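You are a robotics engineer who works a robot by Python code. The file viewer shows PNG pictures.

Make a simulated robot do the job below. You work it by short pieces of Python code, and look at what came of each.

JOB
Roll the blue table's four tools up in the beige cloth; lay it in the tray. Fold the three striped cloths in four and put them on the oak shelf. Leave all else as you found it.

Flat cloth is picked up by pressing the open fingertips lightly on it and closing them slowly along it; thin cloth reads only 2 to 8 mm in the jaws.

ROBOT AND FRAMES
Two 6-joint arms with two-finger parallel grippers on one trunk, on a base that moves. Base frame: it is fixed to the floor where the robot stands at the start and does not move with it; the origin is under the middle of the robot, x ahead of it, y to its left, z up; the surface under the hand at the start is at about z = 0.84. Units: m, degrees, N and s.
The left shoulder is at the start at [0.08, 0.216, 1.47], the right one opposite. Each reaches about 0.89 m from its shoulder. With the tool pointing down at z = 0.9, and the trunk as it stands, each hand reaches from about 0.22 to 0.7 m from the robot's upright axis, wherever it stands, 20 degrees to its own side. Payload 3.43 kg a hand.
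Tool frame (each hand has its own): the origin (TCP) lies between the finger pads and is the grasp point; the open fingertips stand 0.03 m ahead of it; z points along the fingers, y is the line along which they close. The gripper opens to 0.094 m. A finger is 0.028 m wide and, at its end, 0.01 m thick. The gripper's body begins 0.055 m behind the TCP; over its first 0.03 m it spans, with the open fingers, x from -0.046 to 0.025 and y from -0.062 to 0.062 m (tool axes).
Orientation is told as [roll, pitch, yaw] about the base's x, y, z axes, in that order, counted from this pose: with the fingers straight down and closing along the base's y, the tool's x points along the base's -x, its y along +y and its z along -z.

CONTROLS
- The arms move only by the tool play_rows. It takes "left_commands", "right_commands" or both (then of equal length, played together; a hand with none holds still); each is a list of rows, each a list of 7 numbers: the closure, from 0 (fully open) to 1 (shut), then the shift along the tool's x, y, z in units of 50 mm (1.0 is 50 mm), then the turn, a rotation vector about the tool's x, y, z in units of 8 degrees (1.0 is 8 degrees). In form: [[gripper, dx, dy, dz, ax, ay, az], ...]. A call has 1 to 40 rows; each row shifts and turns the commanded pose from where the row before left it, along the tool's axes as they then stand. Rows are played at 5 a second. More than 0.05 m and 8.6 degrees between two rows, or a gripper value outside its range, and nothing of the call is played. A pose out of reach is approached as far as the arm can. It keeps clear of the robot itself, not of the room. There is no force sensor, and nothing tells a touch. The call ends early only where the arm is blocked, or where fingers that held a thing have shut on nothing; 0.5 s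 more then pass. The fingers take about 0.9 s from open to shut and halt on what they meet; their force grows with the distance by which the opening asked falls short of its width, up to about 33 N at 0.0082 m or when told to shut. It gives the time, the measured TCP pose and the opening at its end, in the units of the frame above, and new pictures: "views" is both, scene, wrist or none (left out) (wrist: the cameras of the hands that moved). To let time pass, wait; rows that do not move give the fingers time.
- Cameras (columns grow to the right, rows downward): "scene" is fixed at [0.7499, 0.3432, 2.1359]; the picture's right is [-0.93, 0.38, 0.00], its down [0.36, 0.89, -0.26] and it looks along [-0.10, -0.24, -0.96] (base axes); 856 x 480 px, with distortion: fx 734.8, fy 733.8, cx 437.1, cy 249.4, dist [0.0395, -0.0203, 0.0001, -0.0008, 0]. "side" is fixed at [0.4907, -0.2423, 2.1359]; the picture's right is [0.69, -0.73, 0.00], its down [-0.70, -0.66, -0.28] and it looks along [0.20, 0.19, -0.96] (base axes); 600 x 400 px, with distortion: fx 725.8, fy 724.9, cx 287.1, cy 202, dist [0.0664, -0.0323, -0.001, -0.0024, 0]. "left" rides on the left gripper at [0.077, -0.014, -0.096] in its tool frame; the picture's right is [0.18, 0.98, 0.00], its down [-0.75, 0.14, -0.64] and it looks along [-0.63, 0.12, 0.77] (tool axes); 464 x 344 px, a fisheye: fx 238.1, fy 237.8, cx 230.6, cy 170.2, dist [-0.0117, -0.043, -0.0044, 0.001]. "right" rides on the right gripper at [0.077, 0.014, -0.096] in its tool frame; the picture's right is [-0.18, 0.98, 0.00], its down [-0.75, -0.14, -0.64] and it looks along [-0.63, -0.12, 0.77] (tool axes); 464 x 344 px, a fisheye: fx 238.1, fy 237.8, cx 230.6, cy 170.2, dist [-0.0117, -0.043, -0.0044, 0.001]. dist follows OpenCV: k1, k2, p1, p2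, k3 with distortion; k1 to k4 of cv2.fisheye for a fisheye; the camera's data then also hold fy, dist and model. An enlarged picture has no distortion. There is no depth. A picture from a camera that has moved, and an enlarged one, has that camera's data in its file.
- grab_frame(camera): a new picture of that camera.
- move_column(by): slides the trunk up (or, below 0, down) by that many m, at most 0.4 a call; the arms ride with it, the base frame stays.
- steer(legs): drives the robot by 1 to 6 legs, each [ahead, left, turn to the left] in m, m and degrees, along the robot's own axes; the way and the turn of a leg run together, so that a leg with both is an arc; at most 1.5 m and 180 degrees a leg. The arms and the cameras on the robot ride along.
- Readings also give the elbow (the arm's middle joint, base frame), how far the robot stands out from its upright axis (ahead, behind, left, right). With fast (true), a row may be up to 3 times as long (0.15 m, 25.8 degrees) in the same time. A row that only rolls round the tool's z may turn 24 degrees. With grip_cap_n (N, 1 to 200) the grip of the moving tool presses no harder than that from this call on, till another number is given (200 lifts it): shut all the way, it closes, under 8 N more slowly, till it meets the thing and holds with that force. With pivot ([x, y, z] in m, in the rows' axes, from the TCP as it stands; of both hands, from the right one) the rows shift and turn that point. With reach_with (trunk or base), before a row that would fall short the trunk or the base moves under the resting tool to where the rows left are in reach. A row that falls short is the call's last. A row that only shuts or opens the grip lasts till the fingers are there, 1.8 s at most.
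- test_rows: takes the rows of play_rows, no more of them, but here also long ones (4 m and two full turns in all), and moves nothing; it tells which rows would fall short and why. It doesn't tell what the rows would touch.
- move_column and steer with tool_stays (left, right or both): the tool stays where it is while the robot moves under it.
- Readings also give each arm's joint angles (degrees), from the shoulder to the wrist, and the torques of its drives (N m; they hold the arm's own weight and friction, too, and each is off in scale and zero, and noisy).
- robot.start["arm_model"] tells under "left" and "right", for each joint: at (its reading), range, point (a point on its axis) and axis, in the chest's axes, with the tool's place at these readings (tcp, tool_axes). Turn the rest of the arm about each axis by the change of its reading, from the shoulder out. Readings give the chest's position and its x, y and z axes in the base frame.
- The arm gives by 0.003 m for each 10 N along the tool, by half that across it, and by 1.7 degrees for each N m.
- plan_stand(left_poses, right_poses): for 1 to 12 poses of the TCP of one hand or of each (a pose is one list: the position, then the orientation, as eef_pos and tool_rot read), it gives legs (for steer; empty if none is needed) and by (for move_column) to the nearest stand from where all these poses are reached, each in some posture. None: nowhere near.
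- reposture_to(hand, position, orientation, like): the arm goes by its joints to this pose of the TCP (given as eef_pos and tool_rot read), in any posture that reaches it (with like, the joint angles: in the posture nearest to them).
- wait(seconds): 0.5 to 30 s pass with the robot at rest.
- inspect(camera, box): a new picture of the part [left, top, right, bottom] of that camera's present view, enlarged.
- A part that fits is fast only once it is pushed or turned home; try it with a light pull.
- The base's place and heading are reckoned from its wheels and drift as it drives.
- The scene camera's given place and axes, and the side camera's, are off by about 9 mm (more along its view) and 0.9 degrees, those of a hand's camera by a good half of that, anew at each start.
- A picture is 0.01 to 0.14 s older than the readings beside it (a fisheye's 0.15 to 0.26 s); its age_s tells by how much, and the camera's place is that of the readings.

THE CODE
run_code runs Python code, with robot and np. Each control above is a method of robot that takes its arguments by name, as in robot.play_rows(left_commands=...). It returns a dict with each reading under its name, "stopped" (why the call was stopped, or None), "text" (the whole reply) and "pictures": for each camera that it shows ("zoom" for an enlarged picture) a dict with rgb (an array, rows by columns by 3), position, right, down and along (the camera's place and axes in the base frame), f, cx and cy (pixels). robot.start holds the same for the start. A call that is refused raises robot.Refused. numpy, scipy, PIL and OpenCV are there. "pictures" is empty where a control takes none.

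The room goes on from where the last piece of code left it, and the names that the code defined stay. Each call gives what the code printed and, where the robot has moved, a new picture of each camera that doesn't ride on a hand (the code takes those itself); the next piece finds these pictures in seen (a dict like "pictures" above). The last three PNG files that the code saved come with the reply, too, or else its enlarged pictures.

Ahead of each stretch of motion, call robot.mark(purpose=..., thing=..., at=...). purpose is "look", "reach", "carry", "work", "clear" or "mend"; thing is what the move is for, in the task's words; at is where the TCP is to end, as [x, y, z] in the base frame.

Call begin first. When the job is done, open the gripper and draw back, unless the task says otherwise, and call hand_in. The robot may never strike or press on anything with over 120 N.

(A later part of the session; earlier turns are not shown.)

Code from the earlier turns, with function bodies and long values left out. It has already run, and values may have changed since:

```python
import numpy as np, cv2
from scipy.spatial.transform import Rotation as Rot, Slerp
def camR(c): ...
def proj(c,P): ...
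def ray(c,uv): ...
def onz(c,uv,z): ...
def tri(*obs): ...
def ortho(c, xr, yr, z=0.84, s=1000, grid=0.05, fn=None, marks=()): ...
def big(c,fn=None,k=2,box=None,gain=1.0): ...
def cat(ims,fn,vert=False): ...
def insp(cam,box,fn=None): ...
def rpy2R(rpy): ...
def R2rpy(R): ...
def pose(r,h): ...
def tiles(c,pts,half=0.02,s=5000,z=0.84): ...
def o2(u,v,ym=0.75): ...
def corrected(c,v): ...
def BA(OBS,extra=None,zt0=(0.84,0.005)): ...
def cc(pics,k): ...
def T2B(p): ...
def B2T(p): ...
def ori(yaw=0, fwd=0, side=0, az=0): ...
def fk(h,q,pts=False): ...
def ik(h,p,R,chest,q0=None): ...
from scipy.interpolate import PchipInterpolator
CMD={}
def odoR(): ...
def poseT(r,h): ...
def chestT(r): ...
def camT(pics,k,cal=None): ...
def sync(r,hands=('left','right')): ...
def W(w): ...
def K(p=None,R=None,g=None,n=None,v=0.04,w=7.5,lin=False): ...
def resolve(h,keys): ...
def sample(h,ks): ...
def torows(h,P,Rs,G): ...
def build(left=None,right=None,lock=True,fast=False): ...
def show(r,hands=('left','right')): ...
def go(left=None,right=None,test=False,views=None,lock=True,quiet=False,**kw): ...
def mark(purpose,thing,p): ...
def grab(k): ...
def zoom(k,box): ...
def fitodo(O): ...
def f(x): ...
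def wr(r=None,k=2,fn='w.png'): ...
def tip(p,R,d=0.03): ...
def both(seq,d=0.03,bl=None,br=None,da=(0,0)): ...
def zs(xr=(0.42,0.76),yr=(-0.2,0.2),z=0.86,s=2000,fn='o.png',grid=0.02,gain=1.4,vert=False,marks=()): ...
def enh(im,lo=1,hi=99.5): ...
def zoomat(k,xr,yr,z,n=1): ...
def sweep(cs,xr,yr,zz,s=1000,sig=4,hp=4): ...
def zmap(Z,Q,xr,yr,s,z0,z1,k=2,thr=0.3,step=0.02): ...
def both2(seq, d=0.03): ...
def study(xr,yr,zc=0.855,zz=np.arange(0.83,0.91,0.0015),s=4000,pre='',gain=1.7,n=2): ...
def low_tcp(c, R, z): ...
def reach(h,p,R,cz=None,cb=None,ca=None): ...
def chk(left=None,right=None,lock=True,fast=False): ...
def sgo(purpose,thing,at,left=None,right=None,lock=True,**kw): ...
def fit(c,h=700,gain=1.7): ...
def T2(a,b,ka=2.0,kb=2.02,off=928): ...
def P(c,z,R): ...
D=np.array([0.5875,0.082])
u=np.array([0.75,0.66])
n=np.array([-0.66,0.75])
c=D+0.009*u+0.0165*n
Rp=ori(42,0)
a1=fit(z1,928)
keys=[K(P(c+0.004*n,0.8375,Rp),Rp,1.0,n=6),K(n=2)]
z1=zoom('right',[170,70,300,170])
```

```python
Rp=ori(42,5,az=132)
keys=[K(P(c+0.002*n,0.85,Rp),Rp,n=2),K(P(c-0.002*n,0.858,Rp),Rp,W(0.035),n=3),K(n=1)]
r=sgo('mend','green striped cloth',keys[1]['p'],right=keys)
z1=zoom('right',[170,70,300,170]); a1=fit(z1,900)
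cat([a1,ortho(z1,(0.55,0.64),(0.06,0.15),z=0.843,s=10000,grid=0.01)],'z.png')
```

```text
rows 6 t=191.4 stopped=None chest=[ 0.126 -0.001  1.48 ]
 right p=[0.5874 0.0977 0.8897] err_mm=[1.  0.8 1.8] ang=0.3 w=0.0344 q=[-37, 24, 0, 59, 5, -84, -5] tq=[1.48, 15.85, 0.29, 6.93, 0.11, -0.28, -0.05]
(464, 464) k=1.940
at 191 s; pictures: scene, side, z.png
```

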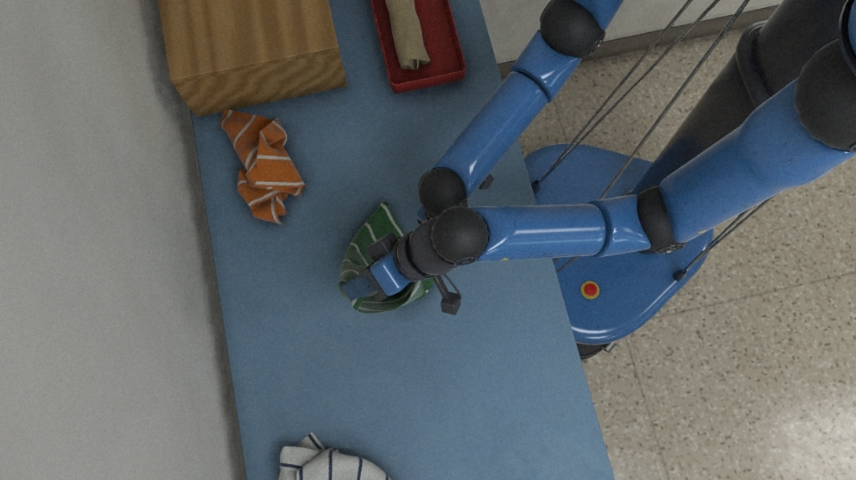

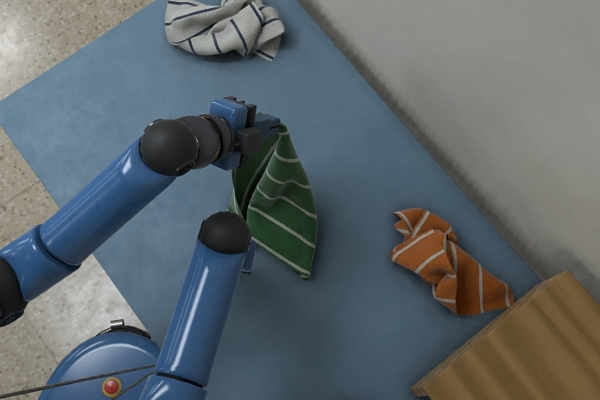

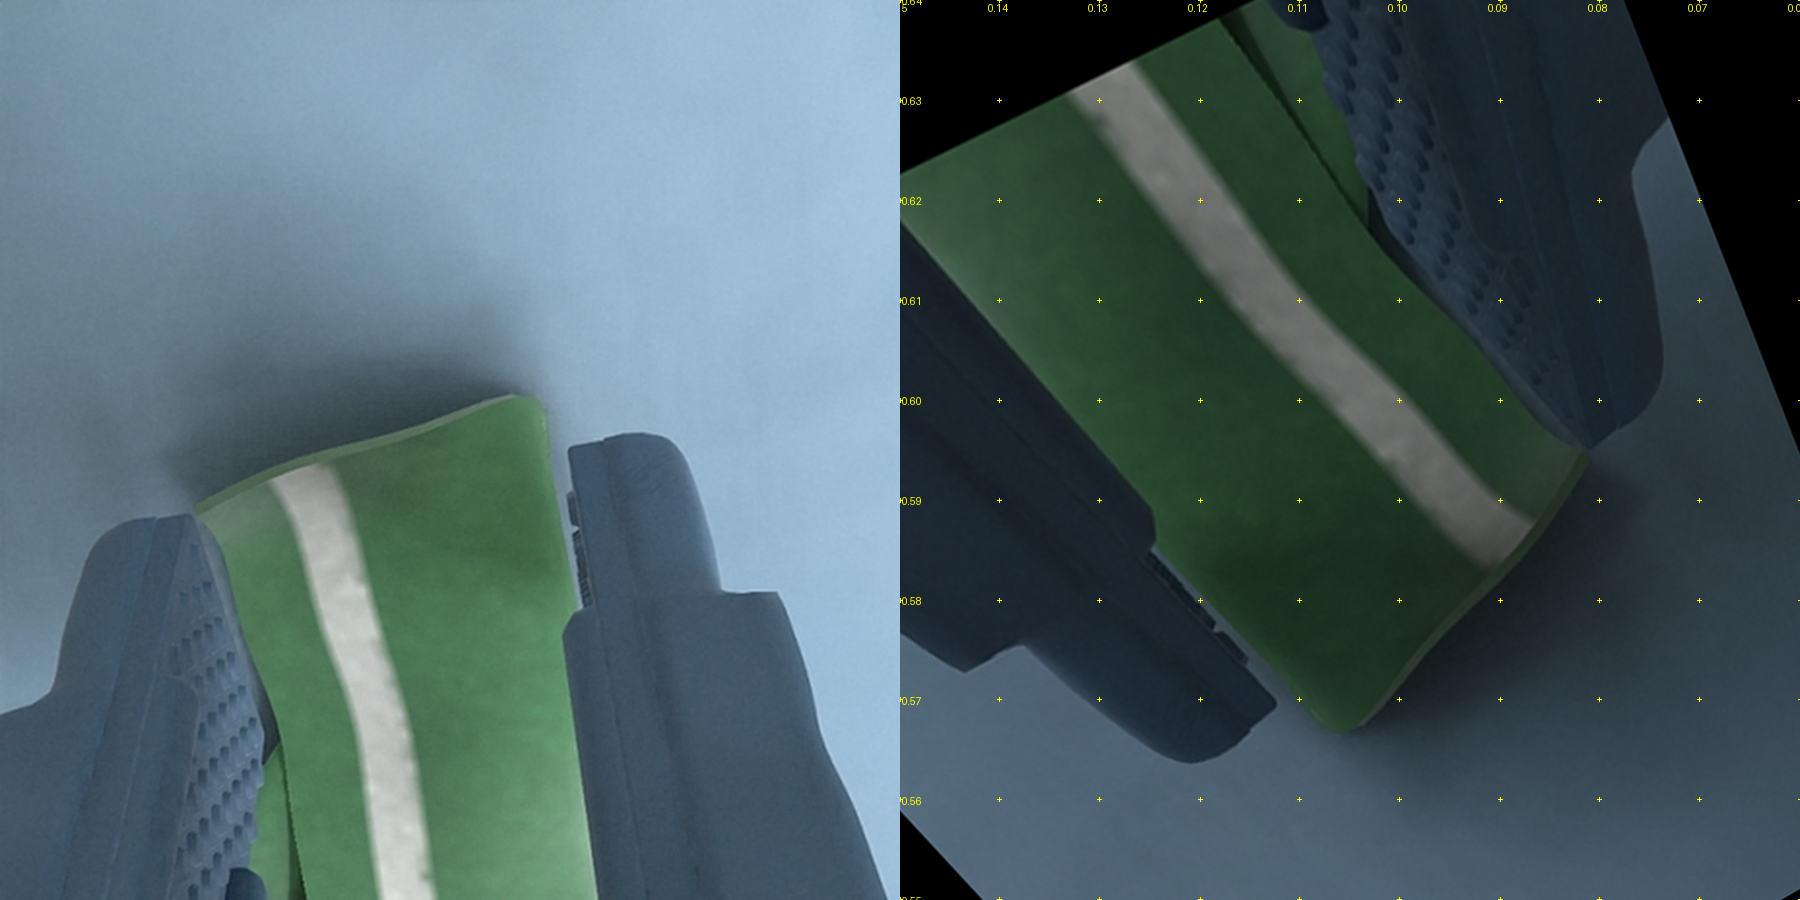

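```python
D=np.array([0.594,0.080]); u=np.array([0.74,0.67]); n=np.array([-0.67,0.74])
c=D+0.009*u+0.012*n-np.array([0.001,0.001])
keys=[K(P(c,0.848,Rp),Rp,n=2),K(P(c,0.8368,Rp),Rp,n=2)]
r=sgo('mend','green striped cloth',keys[-1]['p'],right=keys)
z1=zoom('right',[170,70,300,170]); a1=fit(z1,928)
keys=[K(P(c+0.014*n,0.8378,Rp),Rp,1.0,n=7),K(n=1)]
r=go(right=keys)
z1=zoom('right',[170,70,300,170]); cat([a1,fit(z1,928)],'z.png')
```

```text
rows 4 t=192.6 stopped=None chest=[ 0.125 -0.002  1.48 ]
 right p=[0.5939 0.0931 0.8721] err_mm=[0.5 1.2 5.4] ang=0.2 w=0.0344 q=[-36, 26, 0, 53, 5, -80, -6] tq=[1.04, 13.45, 0.5, 4.85, 0.13, -0.01, 0.0]
(464, 464) k=2.000
rows 8 t=195.2 stopped=None chest=[ 0.126 -0.001  1.48 ]
 right p=[0.5859 0.1034 0.8723] err_mm=[1.9 1.1 4.6] ang=0.5 w=0.0028 q=[-38, 26, 0, 54, 5, -80, -5] tq=[1.53, 12.87, 0.44, 5.19, -0.04, -0.39, -0.02]
(464, 464) k=2.000
at 195 s; pictures: scene, side, z.png
```

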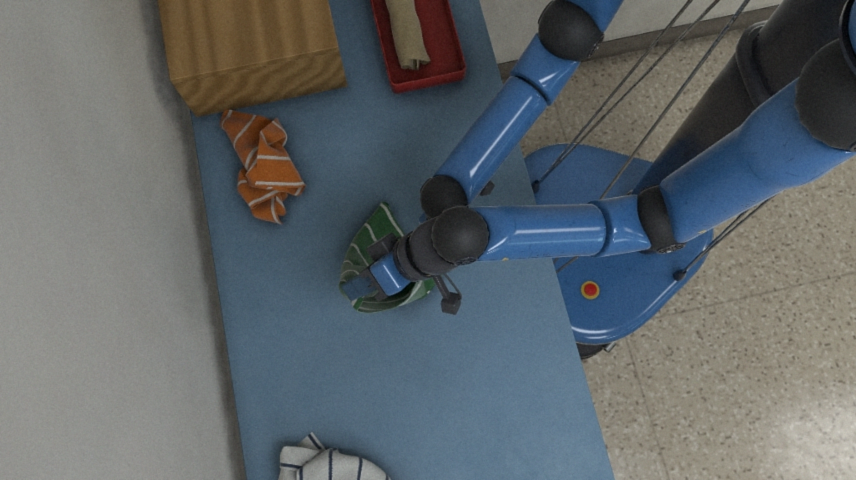

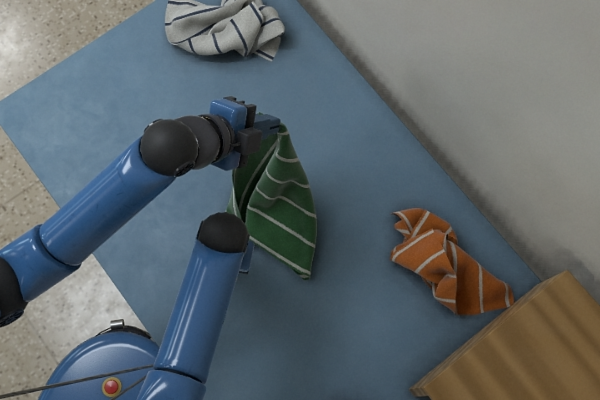

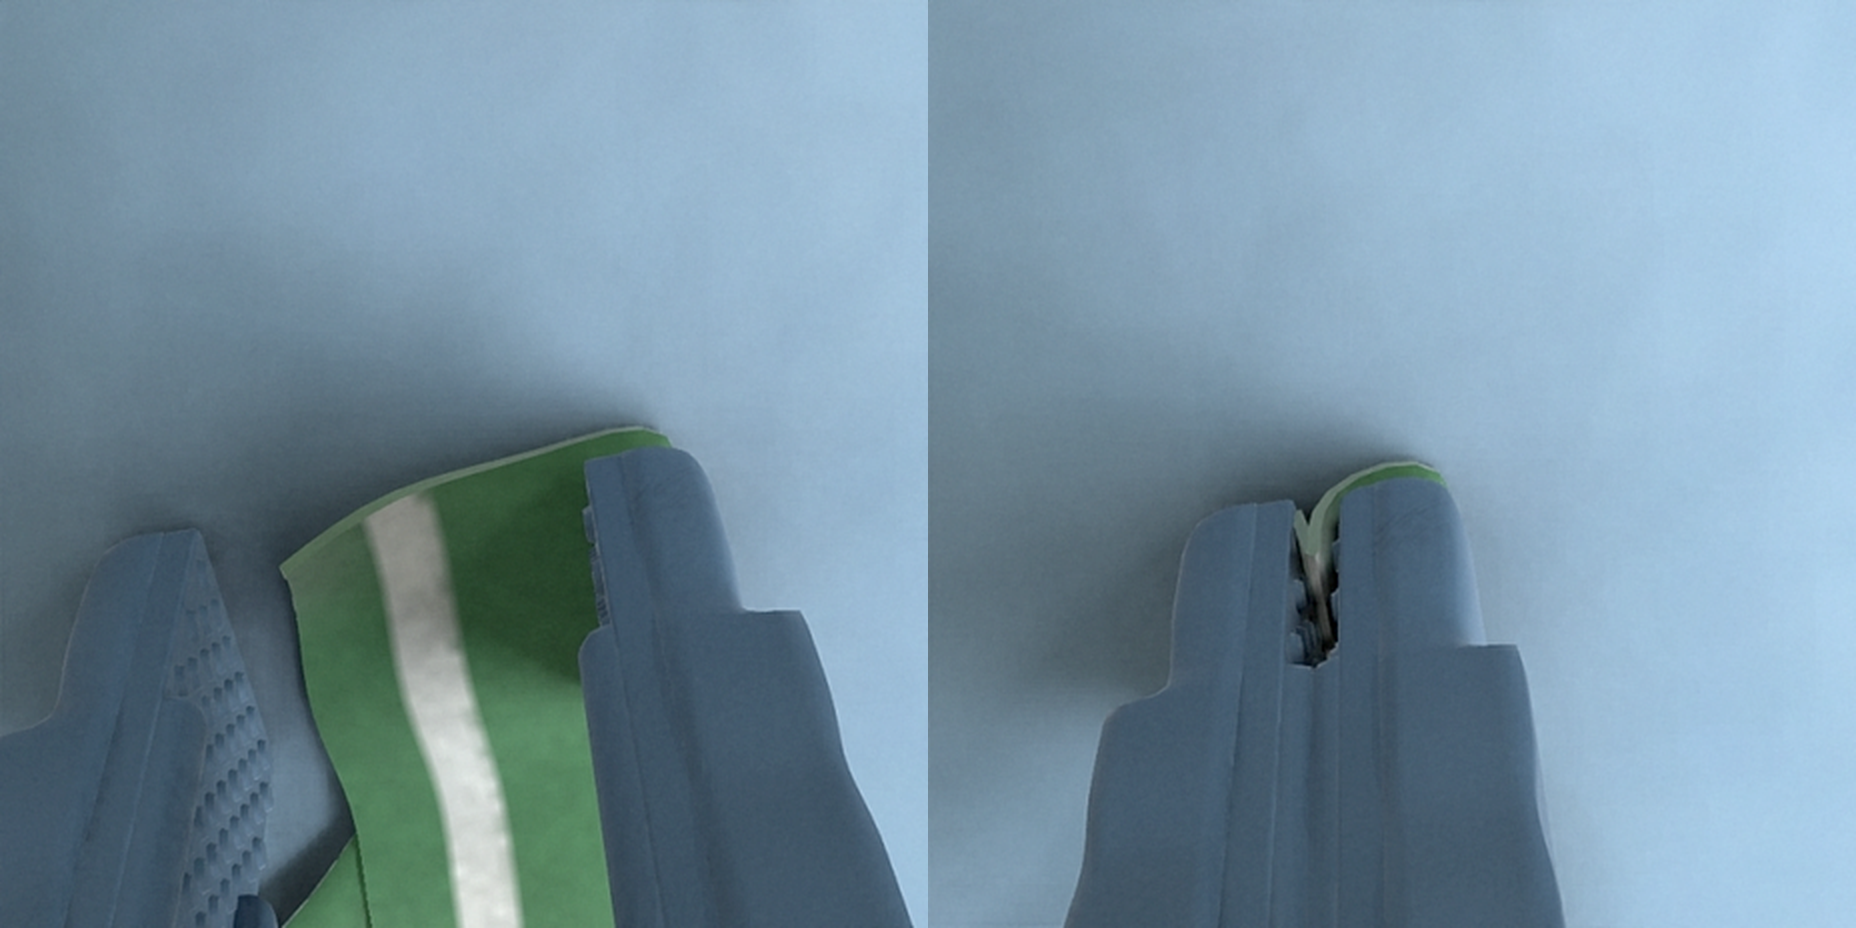

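```python
def zx(z,x):
    z=np.array(z,float); z/=np.linalg.norm(z); x=np.array(x,float); x-=z*(x@z); x/=np.linalg.norm(x); return np.column_stack([x,np.cross(z,x),z])
def tipsof(S): return {h:S[h][0]+0.03*S[h][1][:,:,2] for h in S}
def span(left,right):
    t=tipsof(build(left,right)); d=np.linalg.norm(t['left']-t['right'],axis=1); print('span',np.round(d,3))
def mid(Ra,Rb,f=0.5): return Slerp([0,1],Rot.from_matrix([Ra,Rb]))(f).as_matrix()
RLh=zx((0.5,-0.83,-0.22),(0,0,1)); RRh=ori(90,52)
reach('left',tip((0.62,0.30,1.19),RLh),RLh); reach('right',tip((0.62,-0.02,1.19),RRh),RRh)
Rm=mid(CMD['left'][1],RLh,0.45); Rn=mid(CMD['right'][1],RRh,0.45)
L=[K(tip((0.72,0.26,1.11),Rm),Rm,n=8),K(tip((0.62,0.30,1.19),RLh),RLh,n=10)]
Rr=[K(tip((0.595,0.04,0.99),Rn),Rn,n=8),K(tip((0.62,-0.02,1.19),RRh),RRh,n=10)]
span(L,Rr); print(chk(L,Rr))
```

```text
left [0.605 0.325 1.197] q [  44   11    0  105   84 -107  114] e 0.0000 elbow [0.28 0.29 1.13]
right [ 0.596 -0.02   1.208] q [-41   4   0 134 -31 -94 -64] e 0.0000 elbow [ 0.25 -0.18  1.12]
span [0.298 0.292 0.288 0.285 0.282 0.281 0.28  0.28  0.28  0.282 0.284 0.286 0.29  0.295 0.3   0.306 0.313 0.32 ]
rows 18 left hand would fall short: row 9, 10, 11, 12, 13, 14, 15, 16, 17, 18 (row 9: joint 6 at its end (1 is at the shoulder); short by 0.005 m and 4.0 degrees; another posture of the arm reaches the last pose; with reach_with the robot looks for a place from which the rows are in reach)
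False
at 195 s; pictures: scene, side
```

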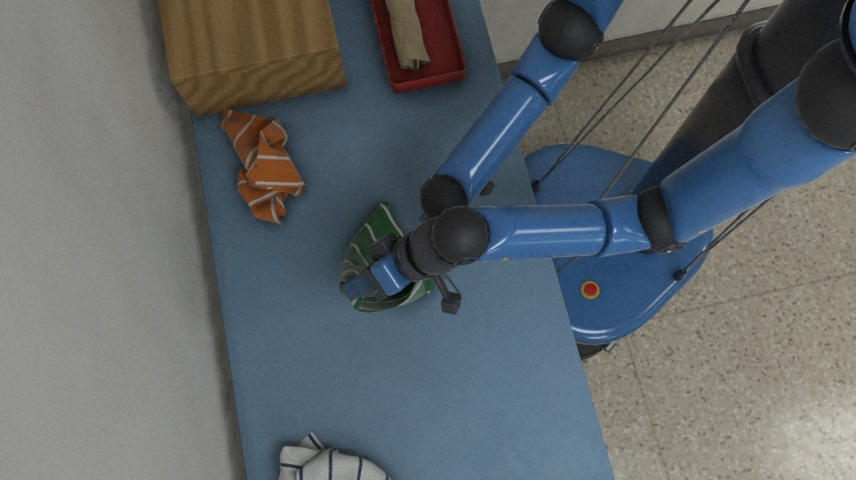

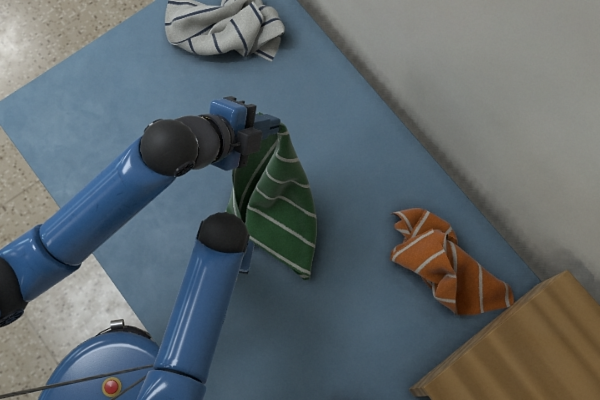

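```python
def orl(f): return ori(-60+181*f,45+30*f,az=-59*f)
RLh=orl(1)
pl=[(0.745,0.225,1.085),(0.71,0.26,1.115),(0.66,0.285,1.155),(0.62,0.30,1.19)]
pr=[(0.585,0.075,0.90),(0.595,0.035,1.0),(0.61,0.0,1.11),(0.62,-0.02,1.19)]
R0r=CMD['right'][1]
L=[K(tip(p,orl(f)),orl(f),w=8.2) for p,f in zip(pl,(0.25,0.5,0.75,1))]
Rr=[K(tip(p,mid(R0r,RRh,f)),mid(R0r,RRh,f)) for p,f in zip(pr,(0.15,0.45,0.75,1))]
span(L,Rr)
r=sgo('work','green striped cloth',L[-1]['p'],left=L,right=Rr)
wr()
```

```text
span [0.302 0.299 0.297 0.294 0.291 0.289 0.287 0.284 0.281 0.279 0.278 0.277 0.277 0.278 0.278 0.279 0.28  0.283 0.286 0.289 0.293 0.296 0.3   0.304
 0.309 0.313 0.316 0.32 ]
rows 28 t=201.4 stopped=None chest=[ 0.127 -0.001  1.48 ]
 left p=[0.6058 0.3241 1.1982] err_mm=[ 0.8 -0.8  0.4] ang=0.3 w=0.0024 q=[43, 12, 0, 106, 82, -108, 116] tq=[-0.33, 13.43, 0.01, 6.26, 1.18, 0.23, 0.08]
 right p=[ 0.5977 -0.0199  1.21  ] err_mm=[1.4 0.1 1.5] ang=0.4 w=0.0028 q=[-40, 5, 0, 134, -31, -94, -64] tq=[1.42, 8.8, 0.28, 6.04, -0.48, 0.73, -0.04]
at 202 s; pictures: scene, side, w.png
```

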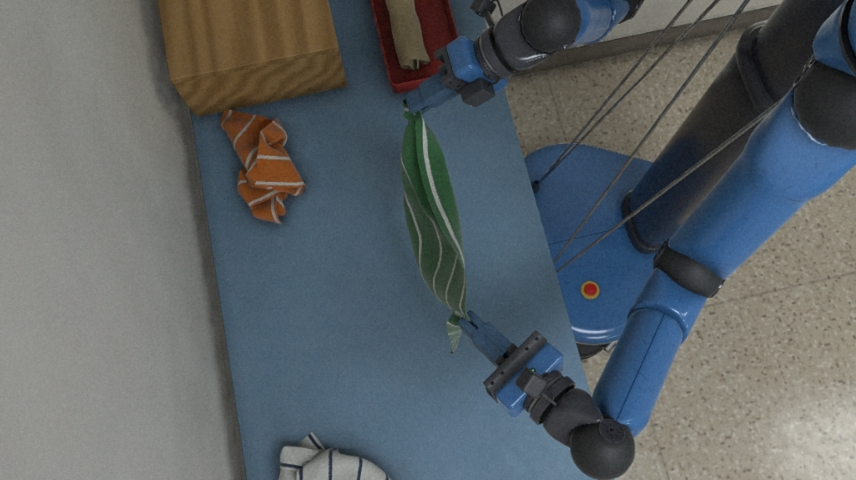

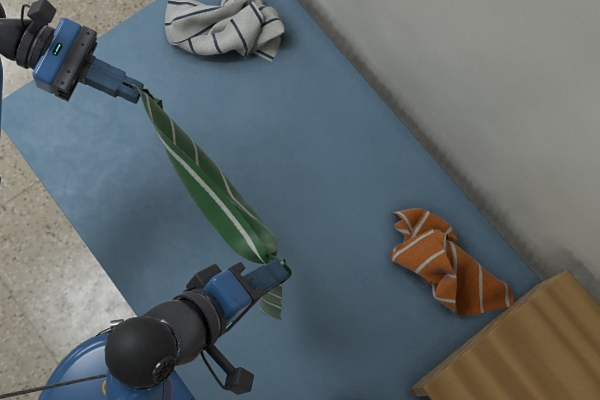

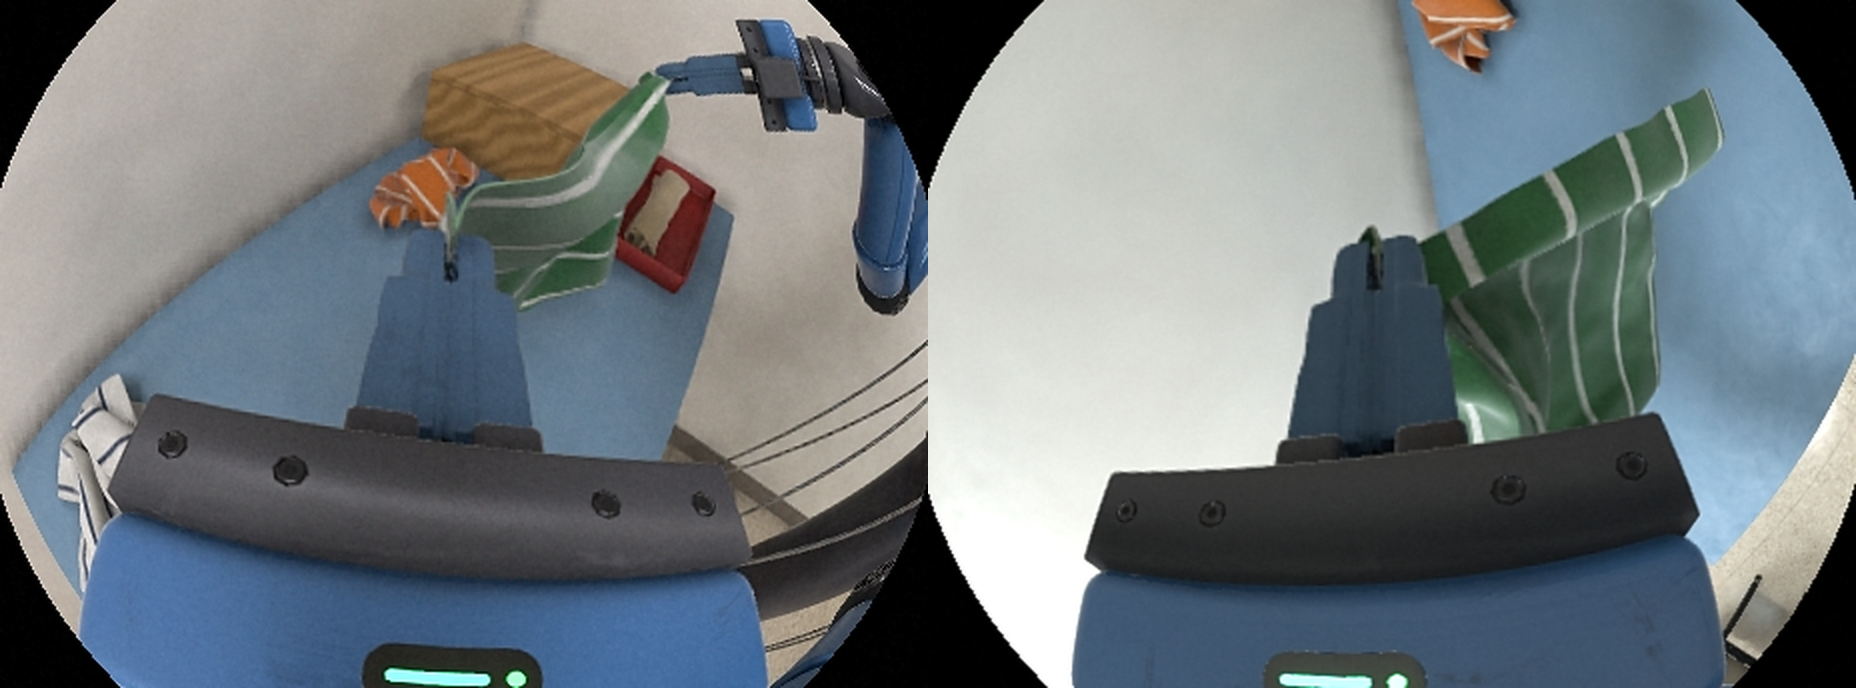

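```python
z1=zoom('scene',[380,85,490,365]); z2=zoom('side',[120,70,310,330])
a1=fit(z1,960); a2=fit(z2,792)
a1.save('z.png'); a2.save('z2.png')
z3=zoom('left',[200,20,360,170]); z4=zoom('right',[240,30,420,230]); cat([fit(z3,928),fit(z4,928)],'z3.png')
```

```text
(856, 479) k=2.004
(600, 396) k=2.000
(464, 464) k=2.000
(464, 464) k=2.000
at 203 s; pictures: z.png, z2.png, z3.png
```

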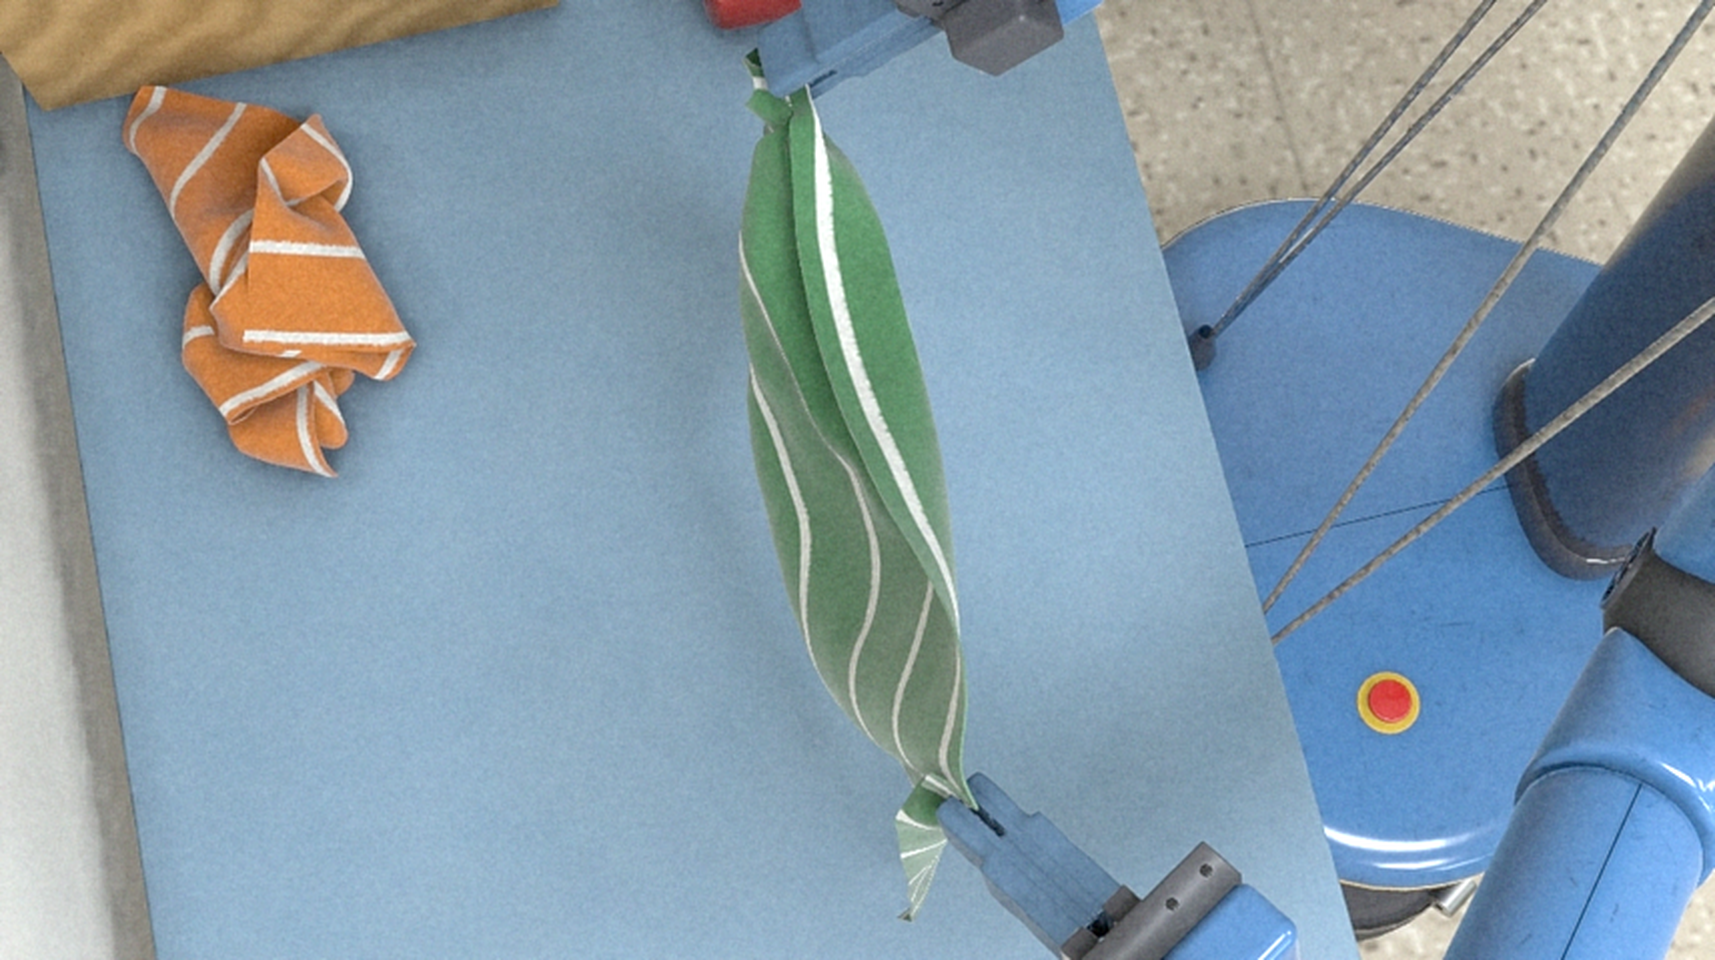

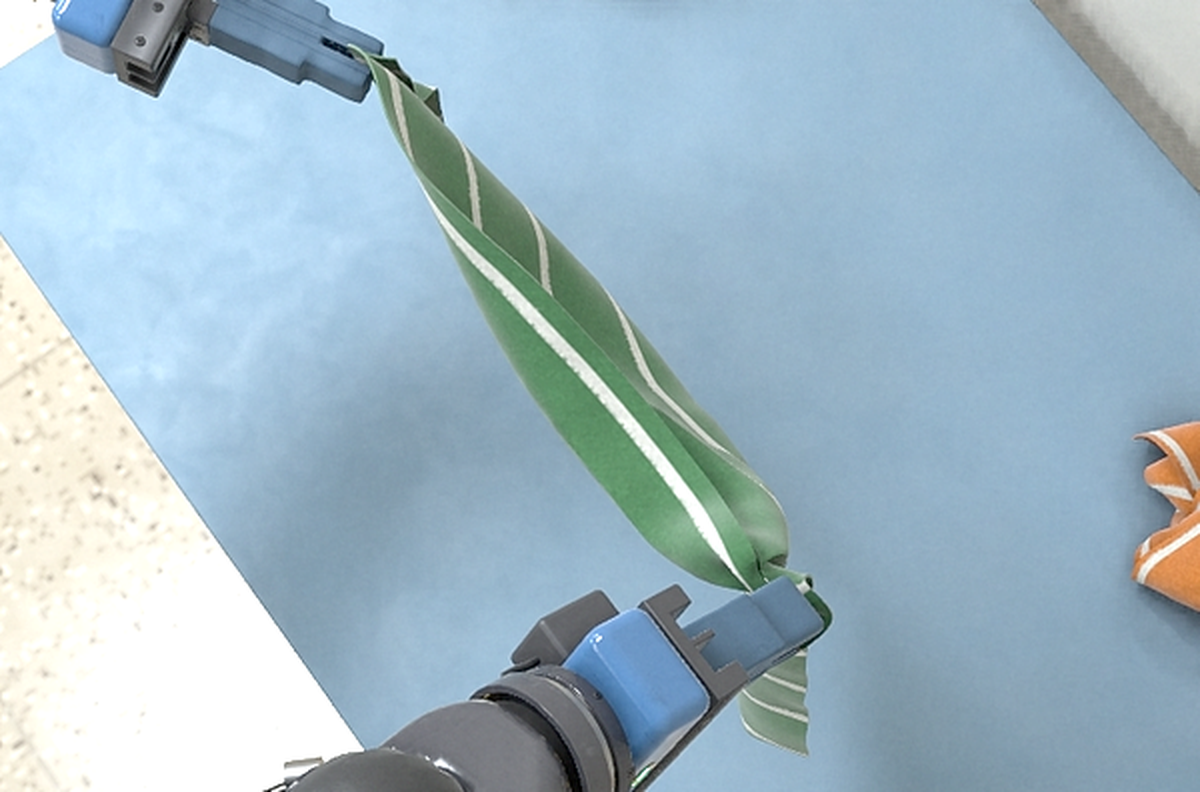

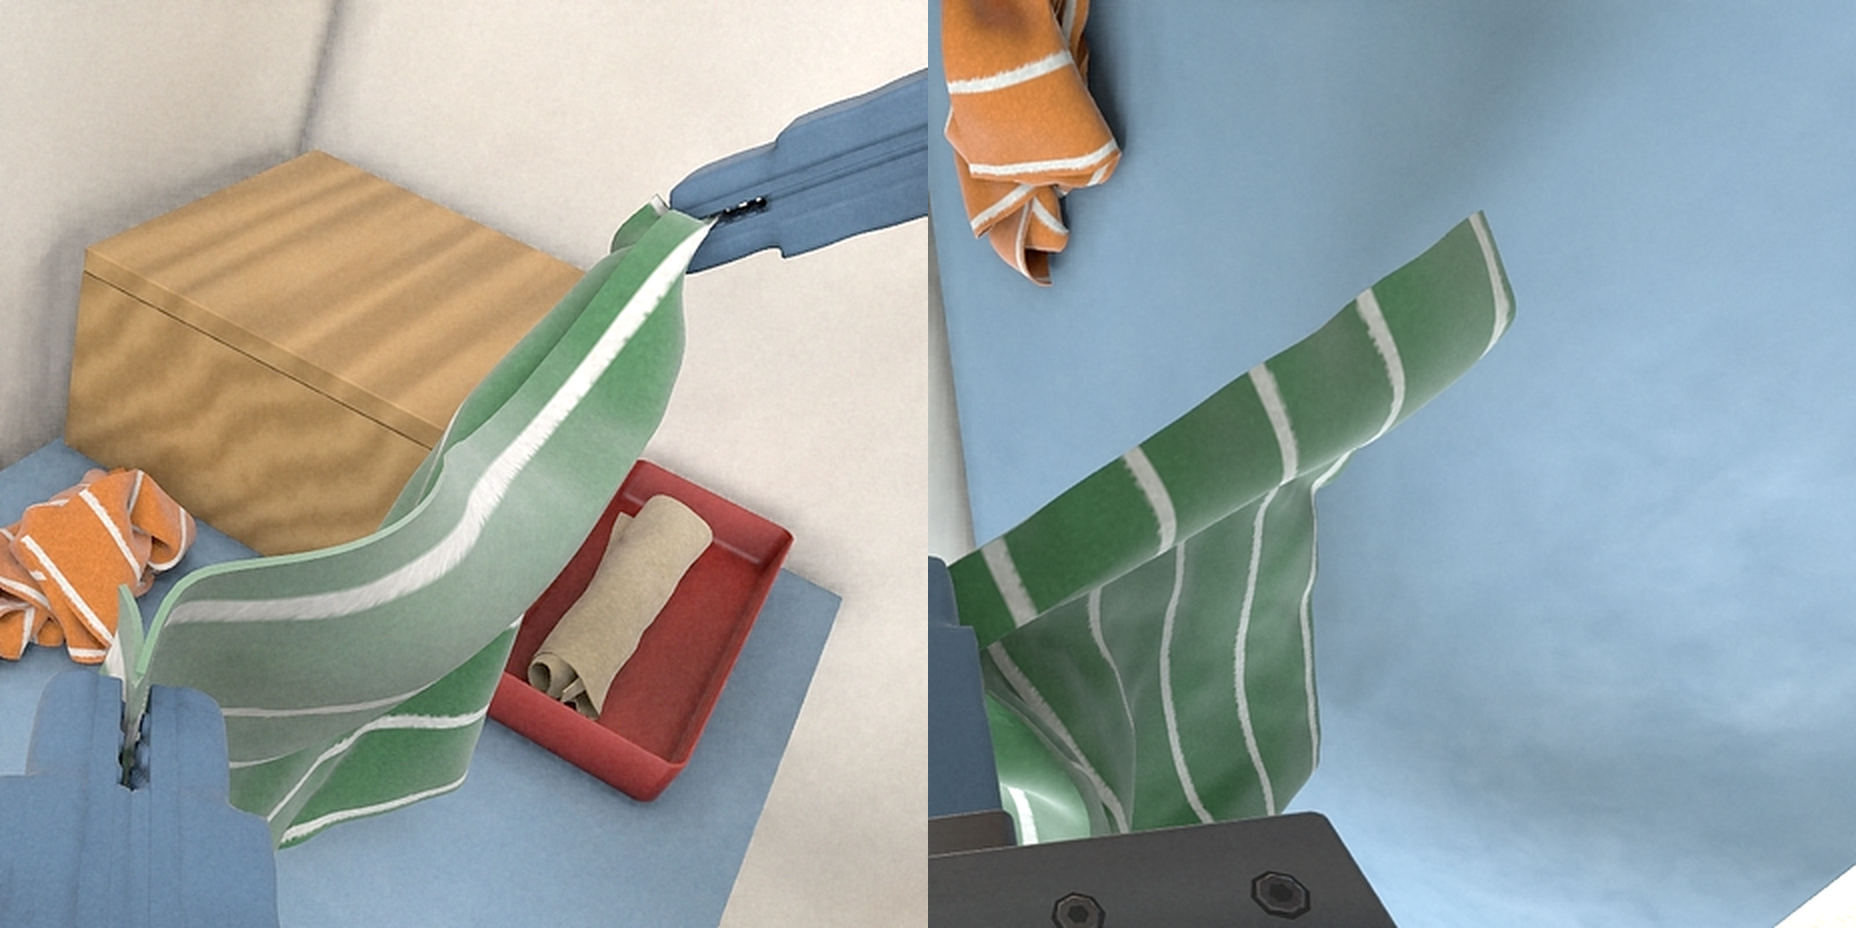

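```python
def dens(pts,n=300):
    pts=np.array(pts,float); t=np.r_[0,np.cumsum(np.linalg.norm(np.diff(pts,axis=0),axis=1))]
    return PchipInterpolator(t,pts)(np.linspace(0,t[-1],n))
A_=dens([(808,90),(820,160),(826,250),(848,350),(885,440),(925,530),(953,600),(960,650),(950,720),(945,770),(970,805)],14)/2.004
B_=dens([(752,592),(725,550),(690,490),(650,430),(590,370),(530,305),(480,258),(440,215),(415,165),(400,110),(390,75),(380,65)],200)/2
out=[]
for p in A_:
    ts=[tri((z1,p),(z2,q)) for q in B_]; k=int(np.argmin([t[1].max() for t in ts])); out.append(ts[k][0]); print(np.round(ts[k][0],3),k,np.round(ts[k][1].max(),4))
print('C',tri((z2,np.array([808,755])/2),(z4,np.array([1482-928,210])/2)))
```

```text
[0.61  0.    1.206] 4 0.0
[0.612 0.033 1.221] 29 0.0
[0.616 0.054 1.212] 42 0.0
[0.618 0.072 1.197] 52 0.0001
[0.619 0.095 1.19 ] 66 0.0001
[0.617 0.116 1.18 ] 78 0.0001
[0.614 0.142 1.187] 97 0.0
[0.61  0.169 1.195] 116 0.0001
[0.607 0.192 1.195] 131 0.0001
[0.609 0.234 1.267] 179 0.0
[0.606 0.239 1.2  ] 162 0.0013
[0.61  0.253 1.16 ] 160 0.0004
[0.619 0.277 1.17 ] 178 0.0
[0.613 0.286 1.101] 164 0.0043
C (array([ 0.6031, -0.0506,  0.9555]), array([0.0004, 0.0004]))
at 203 s; pictures: none, as the robot has not moved
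```

```python
y1=zoom('left',[305,20,355,75]); y2=zoom('scene',[395,92,435,125]); y3=zoom('side',[255,245,305,290]); y4=zoom('right',[200,95,280,175])
cat([fit(y1,928),fit(y4,928)],'z.png'); cat([fit(y2,560),fit(y3,600)],'z2.png')
A_=dens([(712,225),(660,290),(600,355),(540,430),(490,480),(465,530),(410,578),(330,600),(250,608),(170,612)],10)/2
B_=dens([(808,90),(820,160),(826,250),(848,350),(885,440),(925,530),(953,600),(960,650),(950,720),(945,770),(970,805)],200)/2.004
out=[]
for p in A_:
    ts=[tri((z3,p),(z1,q)) for q in B_]; k=int(np.argmin([t[1].max() for t in ts])); out.append(ts[k][0]); print(np.round(ts[k][0],3),k,np.round(ts[k][1].max(),4))
out=np.array(out); print(np.linalg.norm(np.diff(out,axis=0),axis=1).sum(),np.linalg.norm(out[0]-out[-1]))
```

```text
(464, 464) k=2.000
(464, 464) k=2.000
(856, 479) k=1.169
(600, 396) k=1.515
[0.609 0.009 1.199] 7 0.0
[0.611 0.03  1.187] 23 0.0
[0.615 0.05  1.175] 38 0.0001
[0.617 0.074 1.164] 55 0.0
[0.608 0.182 1.195] 116 0.0
[0.603 0.221 1.2  ] 141 0.0001
[0.605 0.242 1.2  ] 155 0.0002
[0.612 0.26  1.201] 167 0.0002
[0.618 0.275 1.205] 178 0.0001
[0.623 0.291 1.21 ] 189 0.0
0.30196985472945786 0.28311483543999644
at 203 s; pictures: z.png, z2.png
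```

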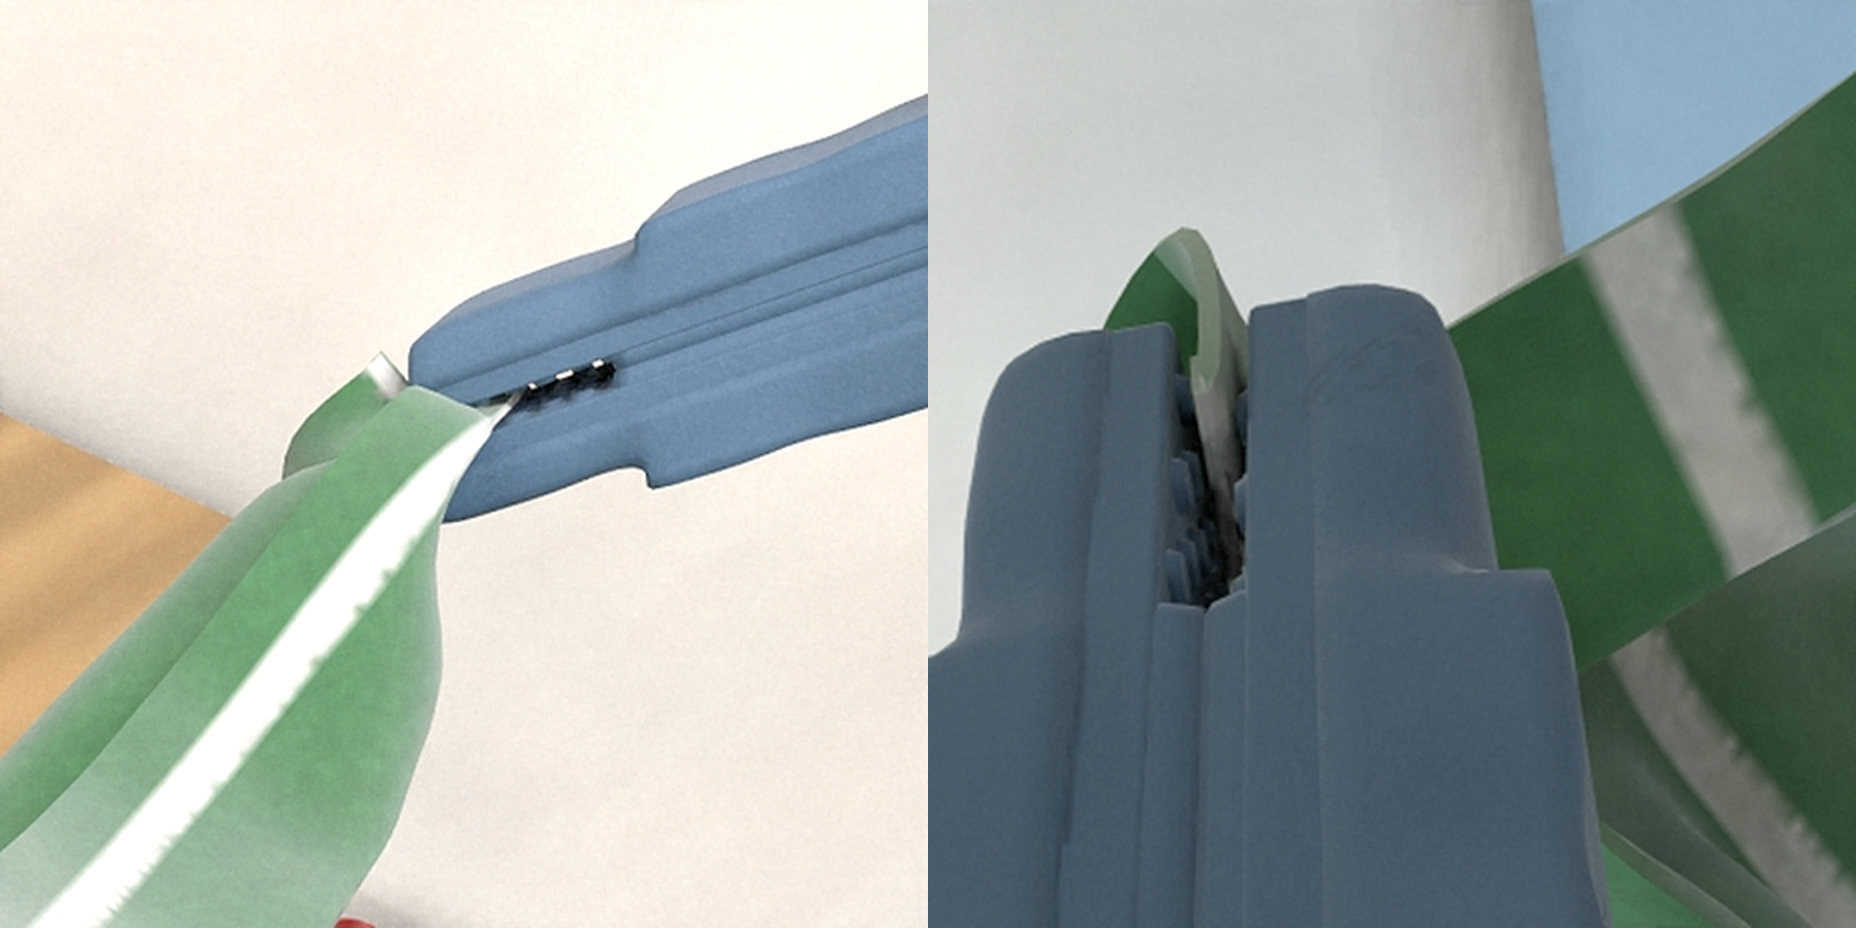

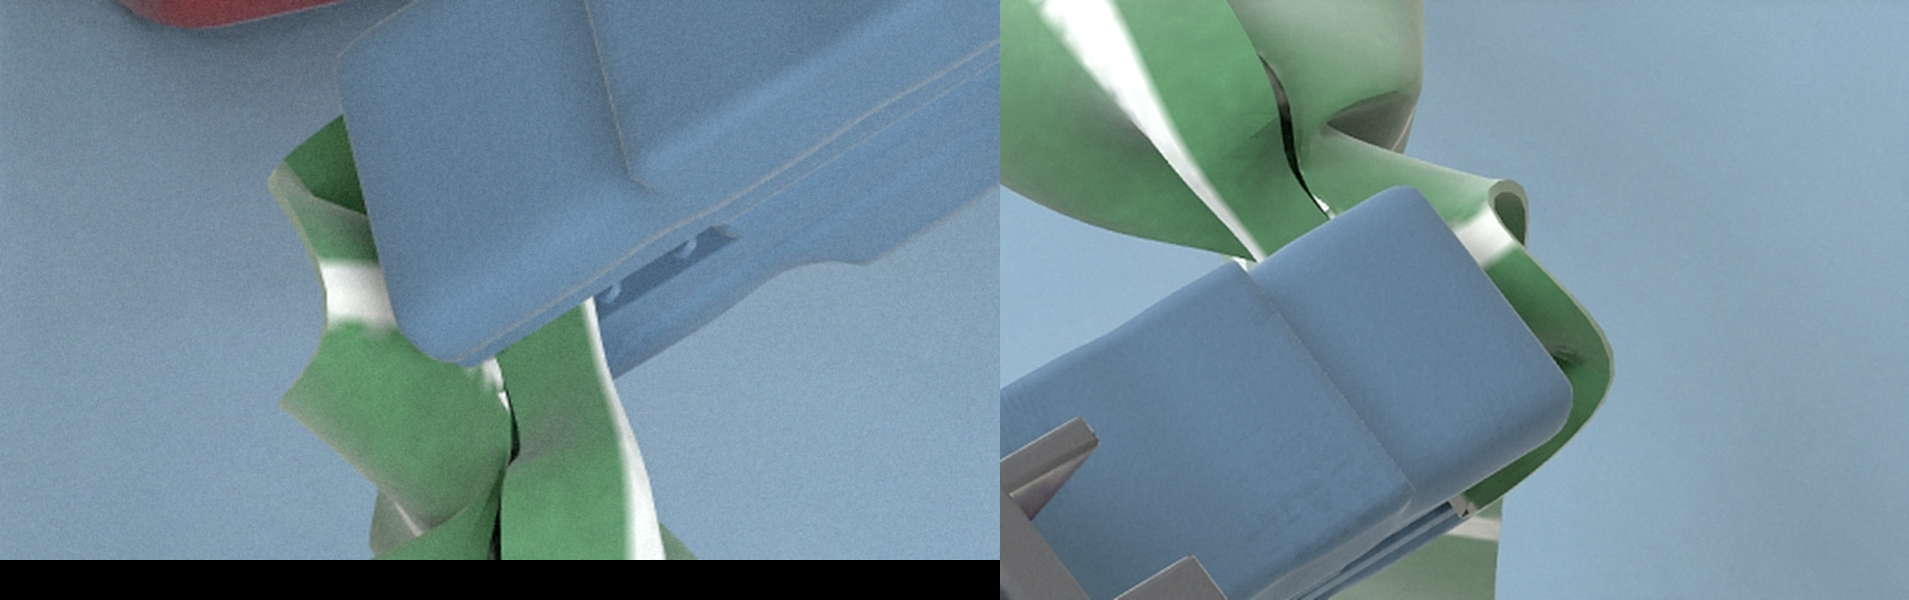

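```python
RL1=zx((0.42,-0.88,-0.22),(0,0,1)); RR1=ori(90,40)
L=[K(tip((0.60,0.308,1.165),RL1),RL1,n=5)]; Rr=[K(tip((0.60,-0.025,1.125),RR1),RR1,n=5)]
r=sgo('work','green striped cloth',L[-1]['p'],left=L,right=Rr)
z1=zoom('scene',[380,85,490,365]); z2=zoom('side',[120,70,310,350])
a1=fit(z1,960); a2=fit(z2,792)
a1.crop((500,0,1300,960)).save('z.png'); a2.save('z2.png'); wr()
```

```text
rows 5 t=204.5 stopped=None chest=[ 0.126 -0.001  1.48 ]
 left p=[0.5878 0.3339 1.172 ] err_mm=[ 0.5 -0.5  0.4] ang=0.1 w=0.0024 q=[45, 12, 0, 100, 85, -113, 108] tq=[-0.51, 14.78, 0.06, 6.98, 1.26, 0.2, 0.05]
 right p=[ 0.5816 -0.0248  1.1495] err_mm=[0.9 0.2 1.5] ang=0.4 w=0.0028 q=[-38, 2, 0, 130, -24, -98, -62] tq=[1.83, 9.26, 0.38, 6.4, -0.31, 0.46, -0.07]
(856, 479) k=2.004
(600, 396) k=2.000
at 206 s; pictures: scene, side, z.png, z2.png, w.png
```

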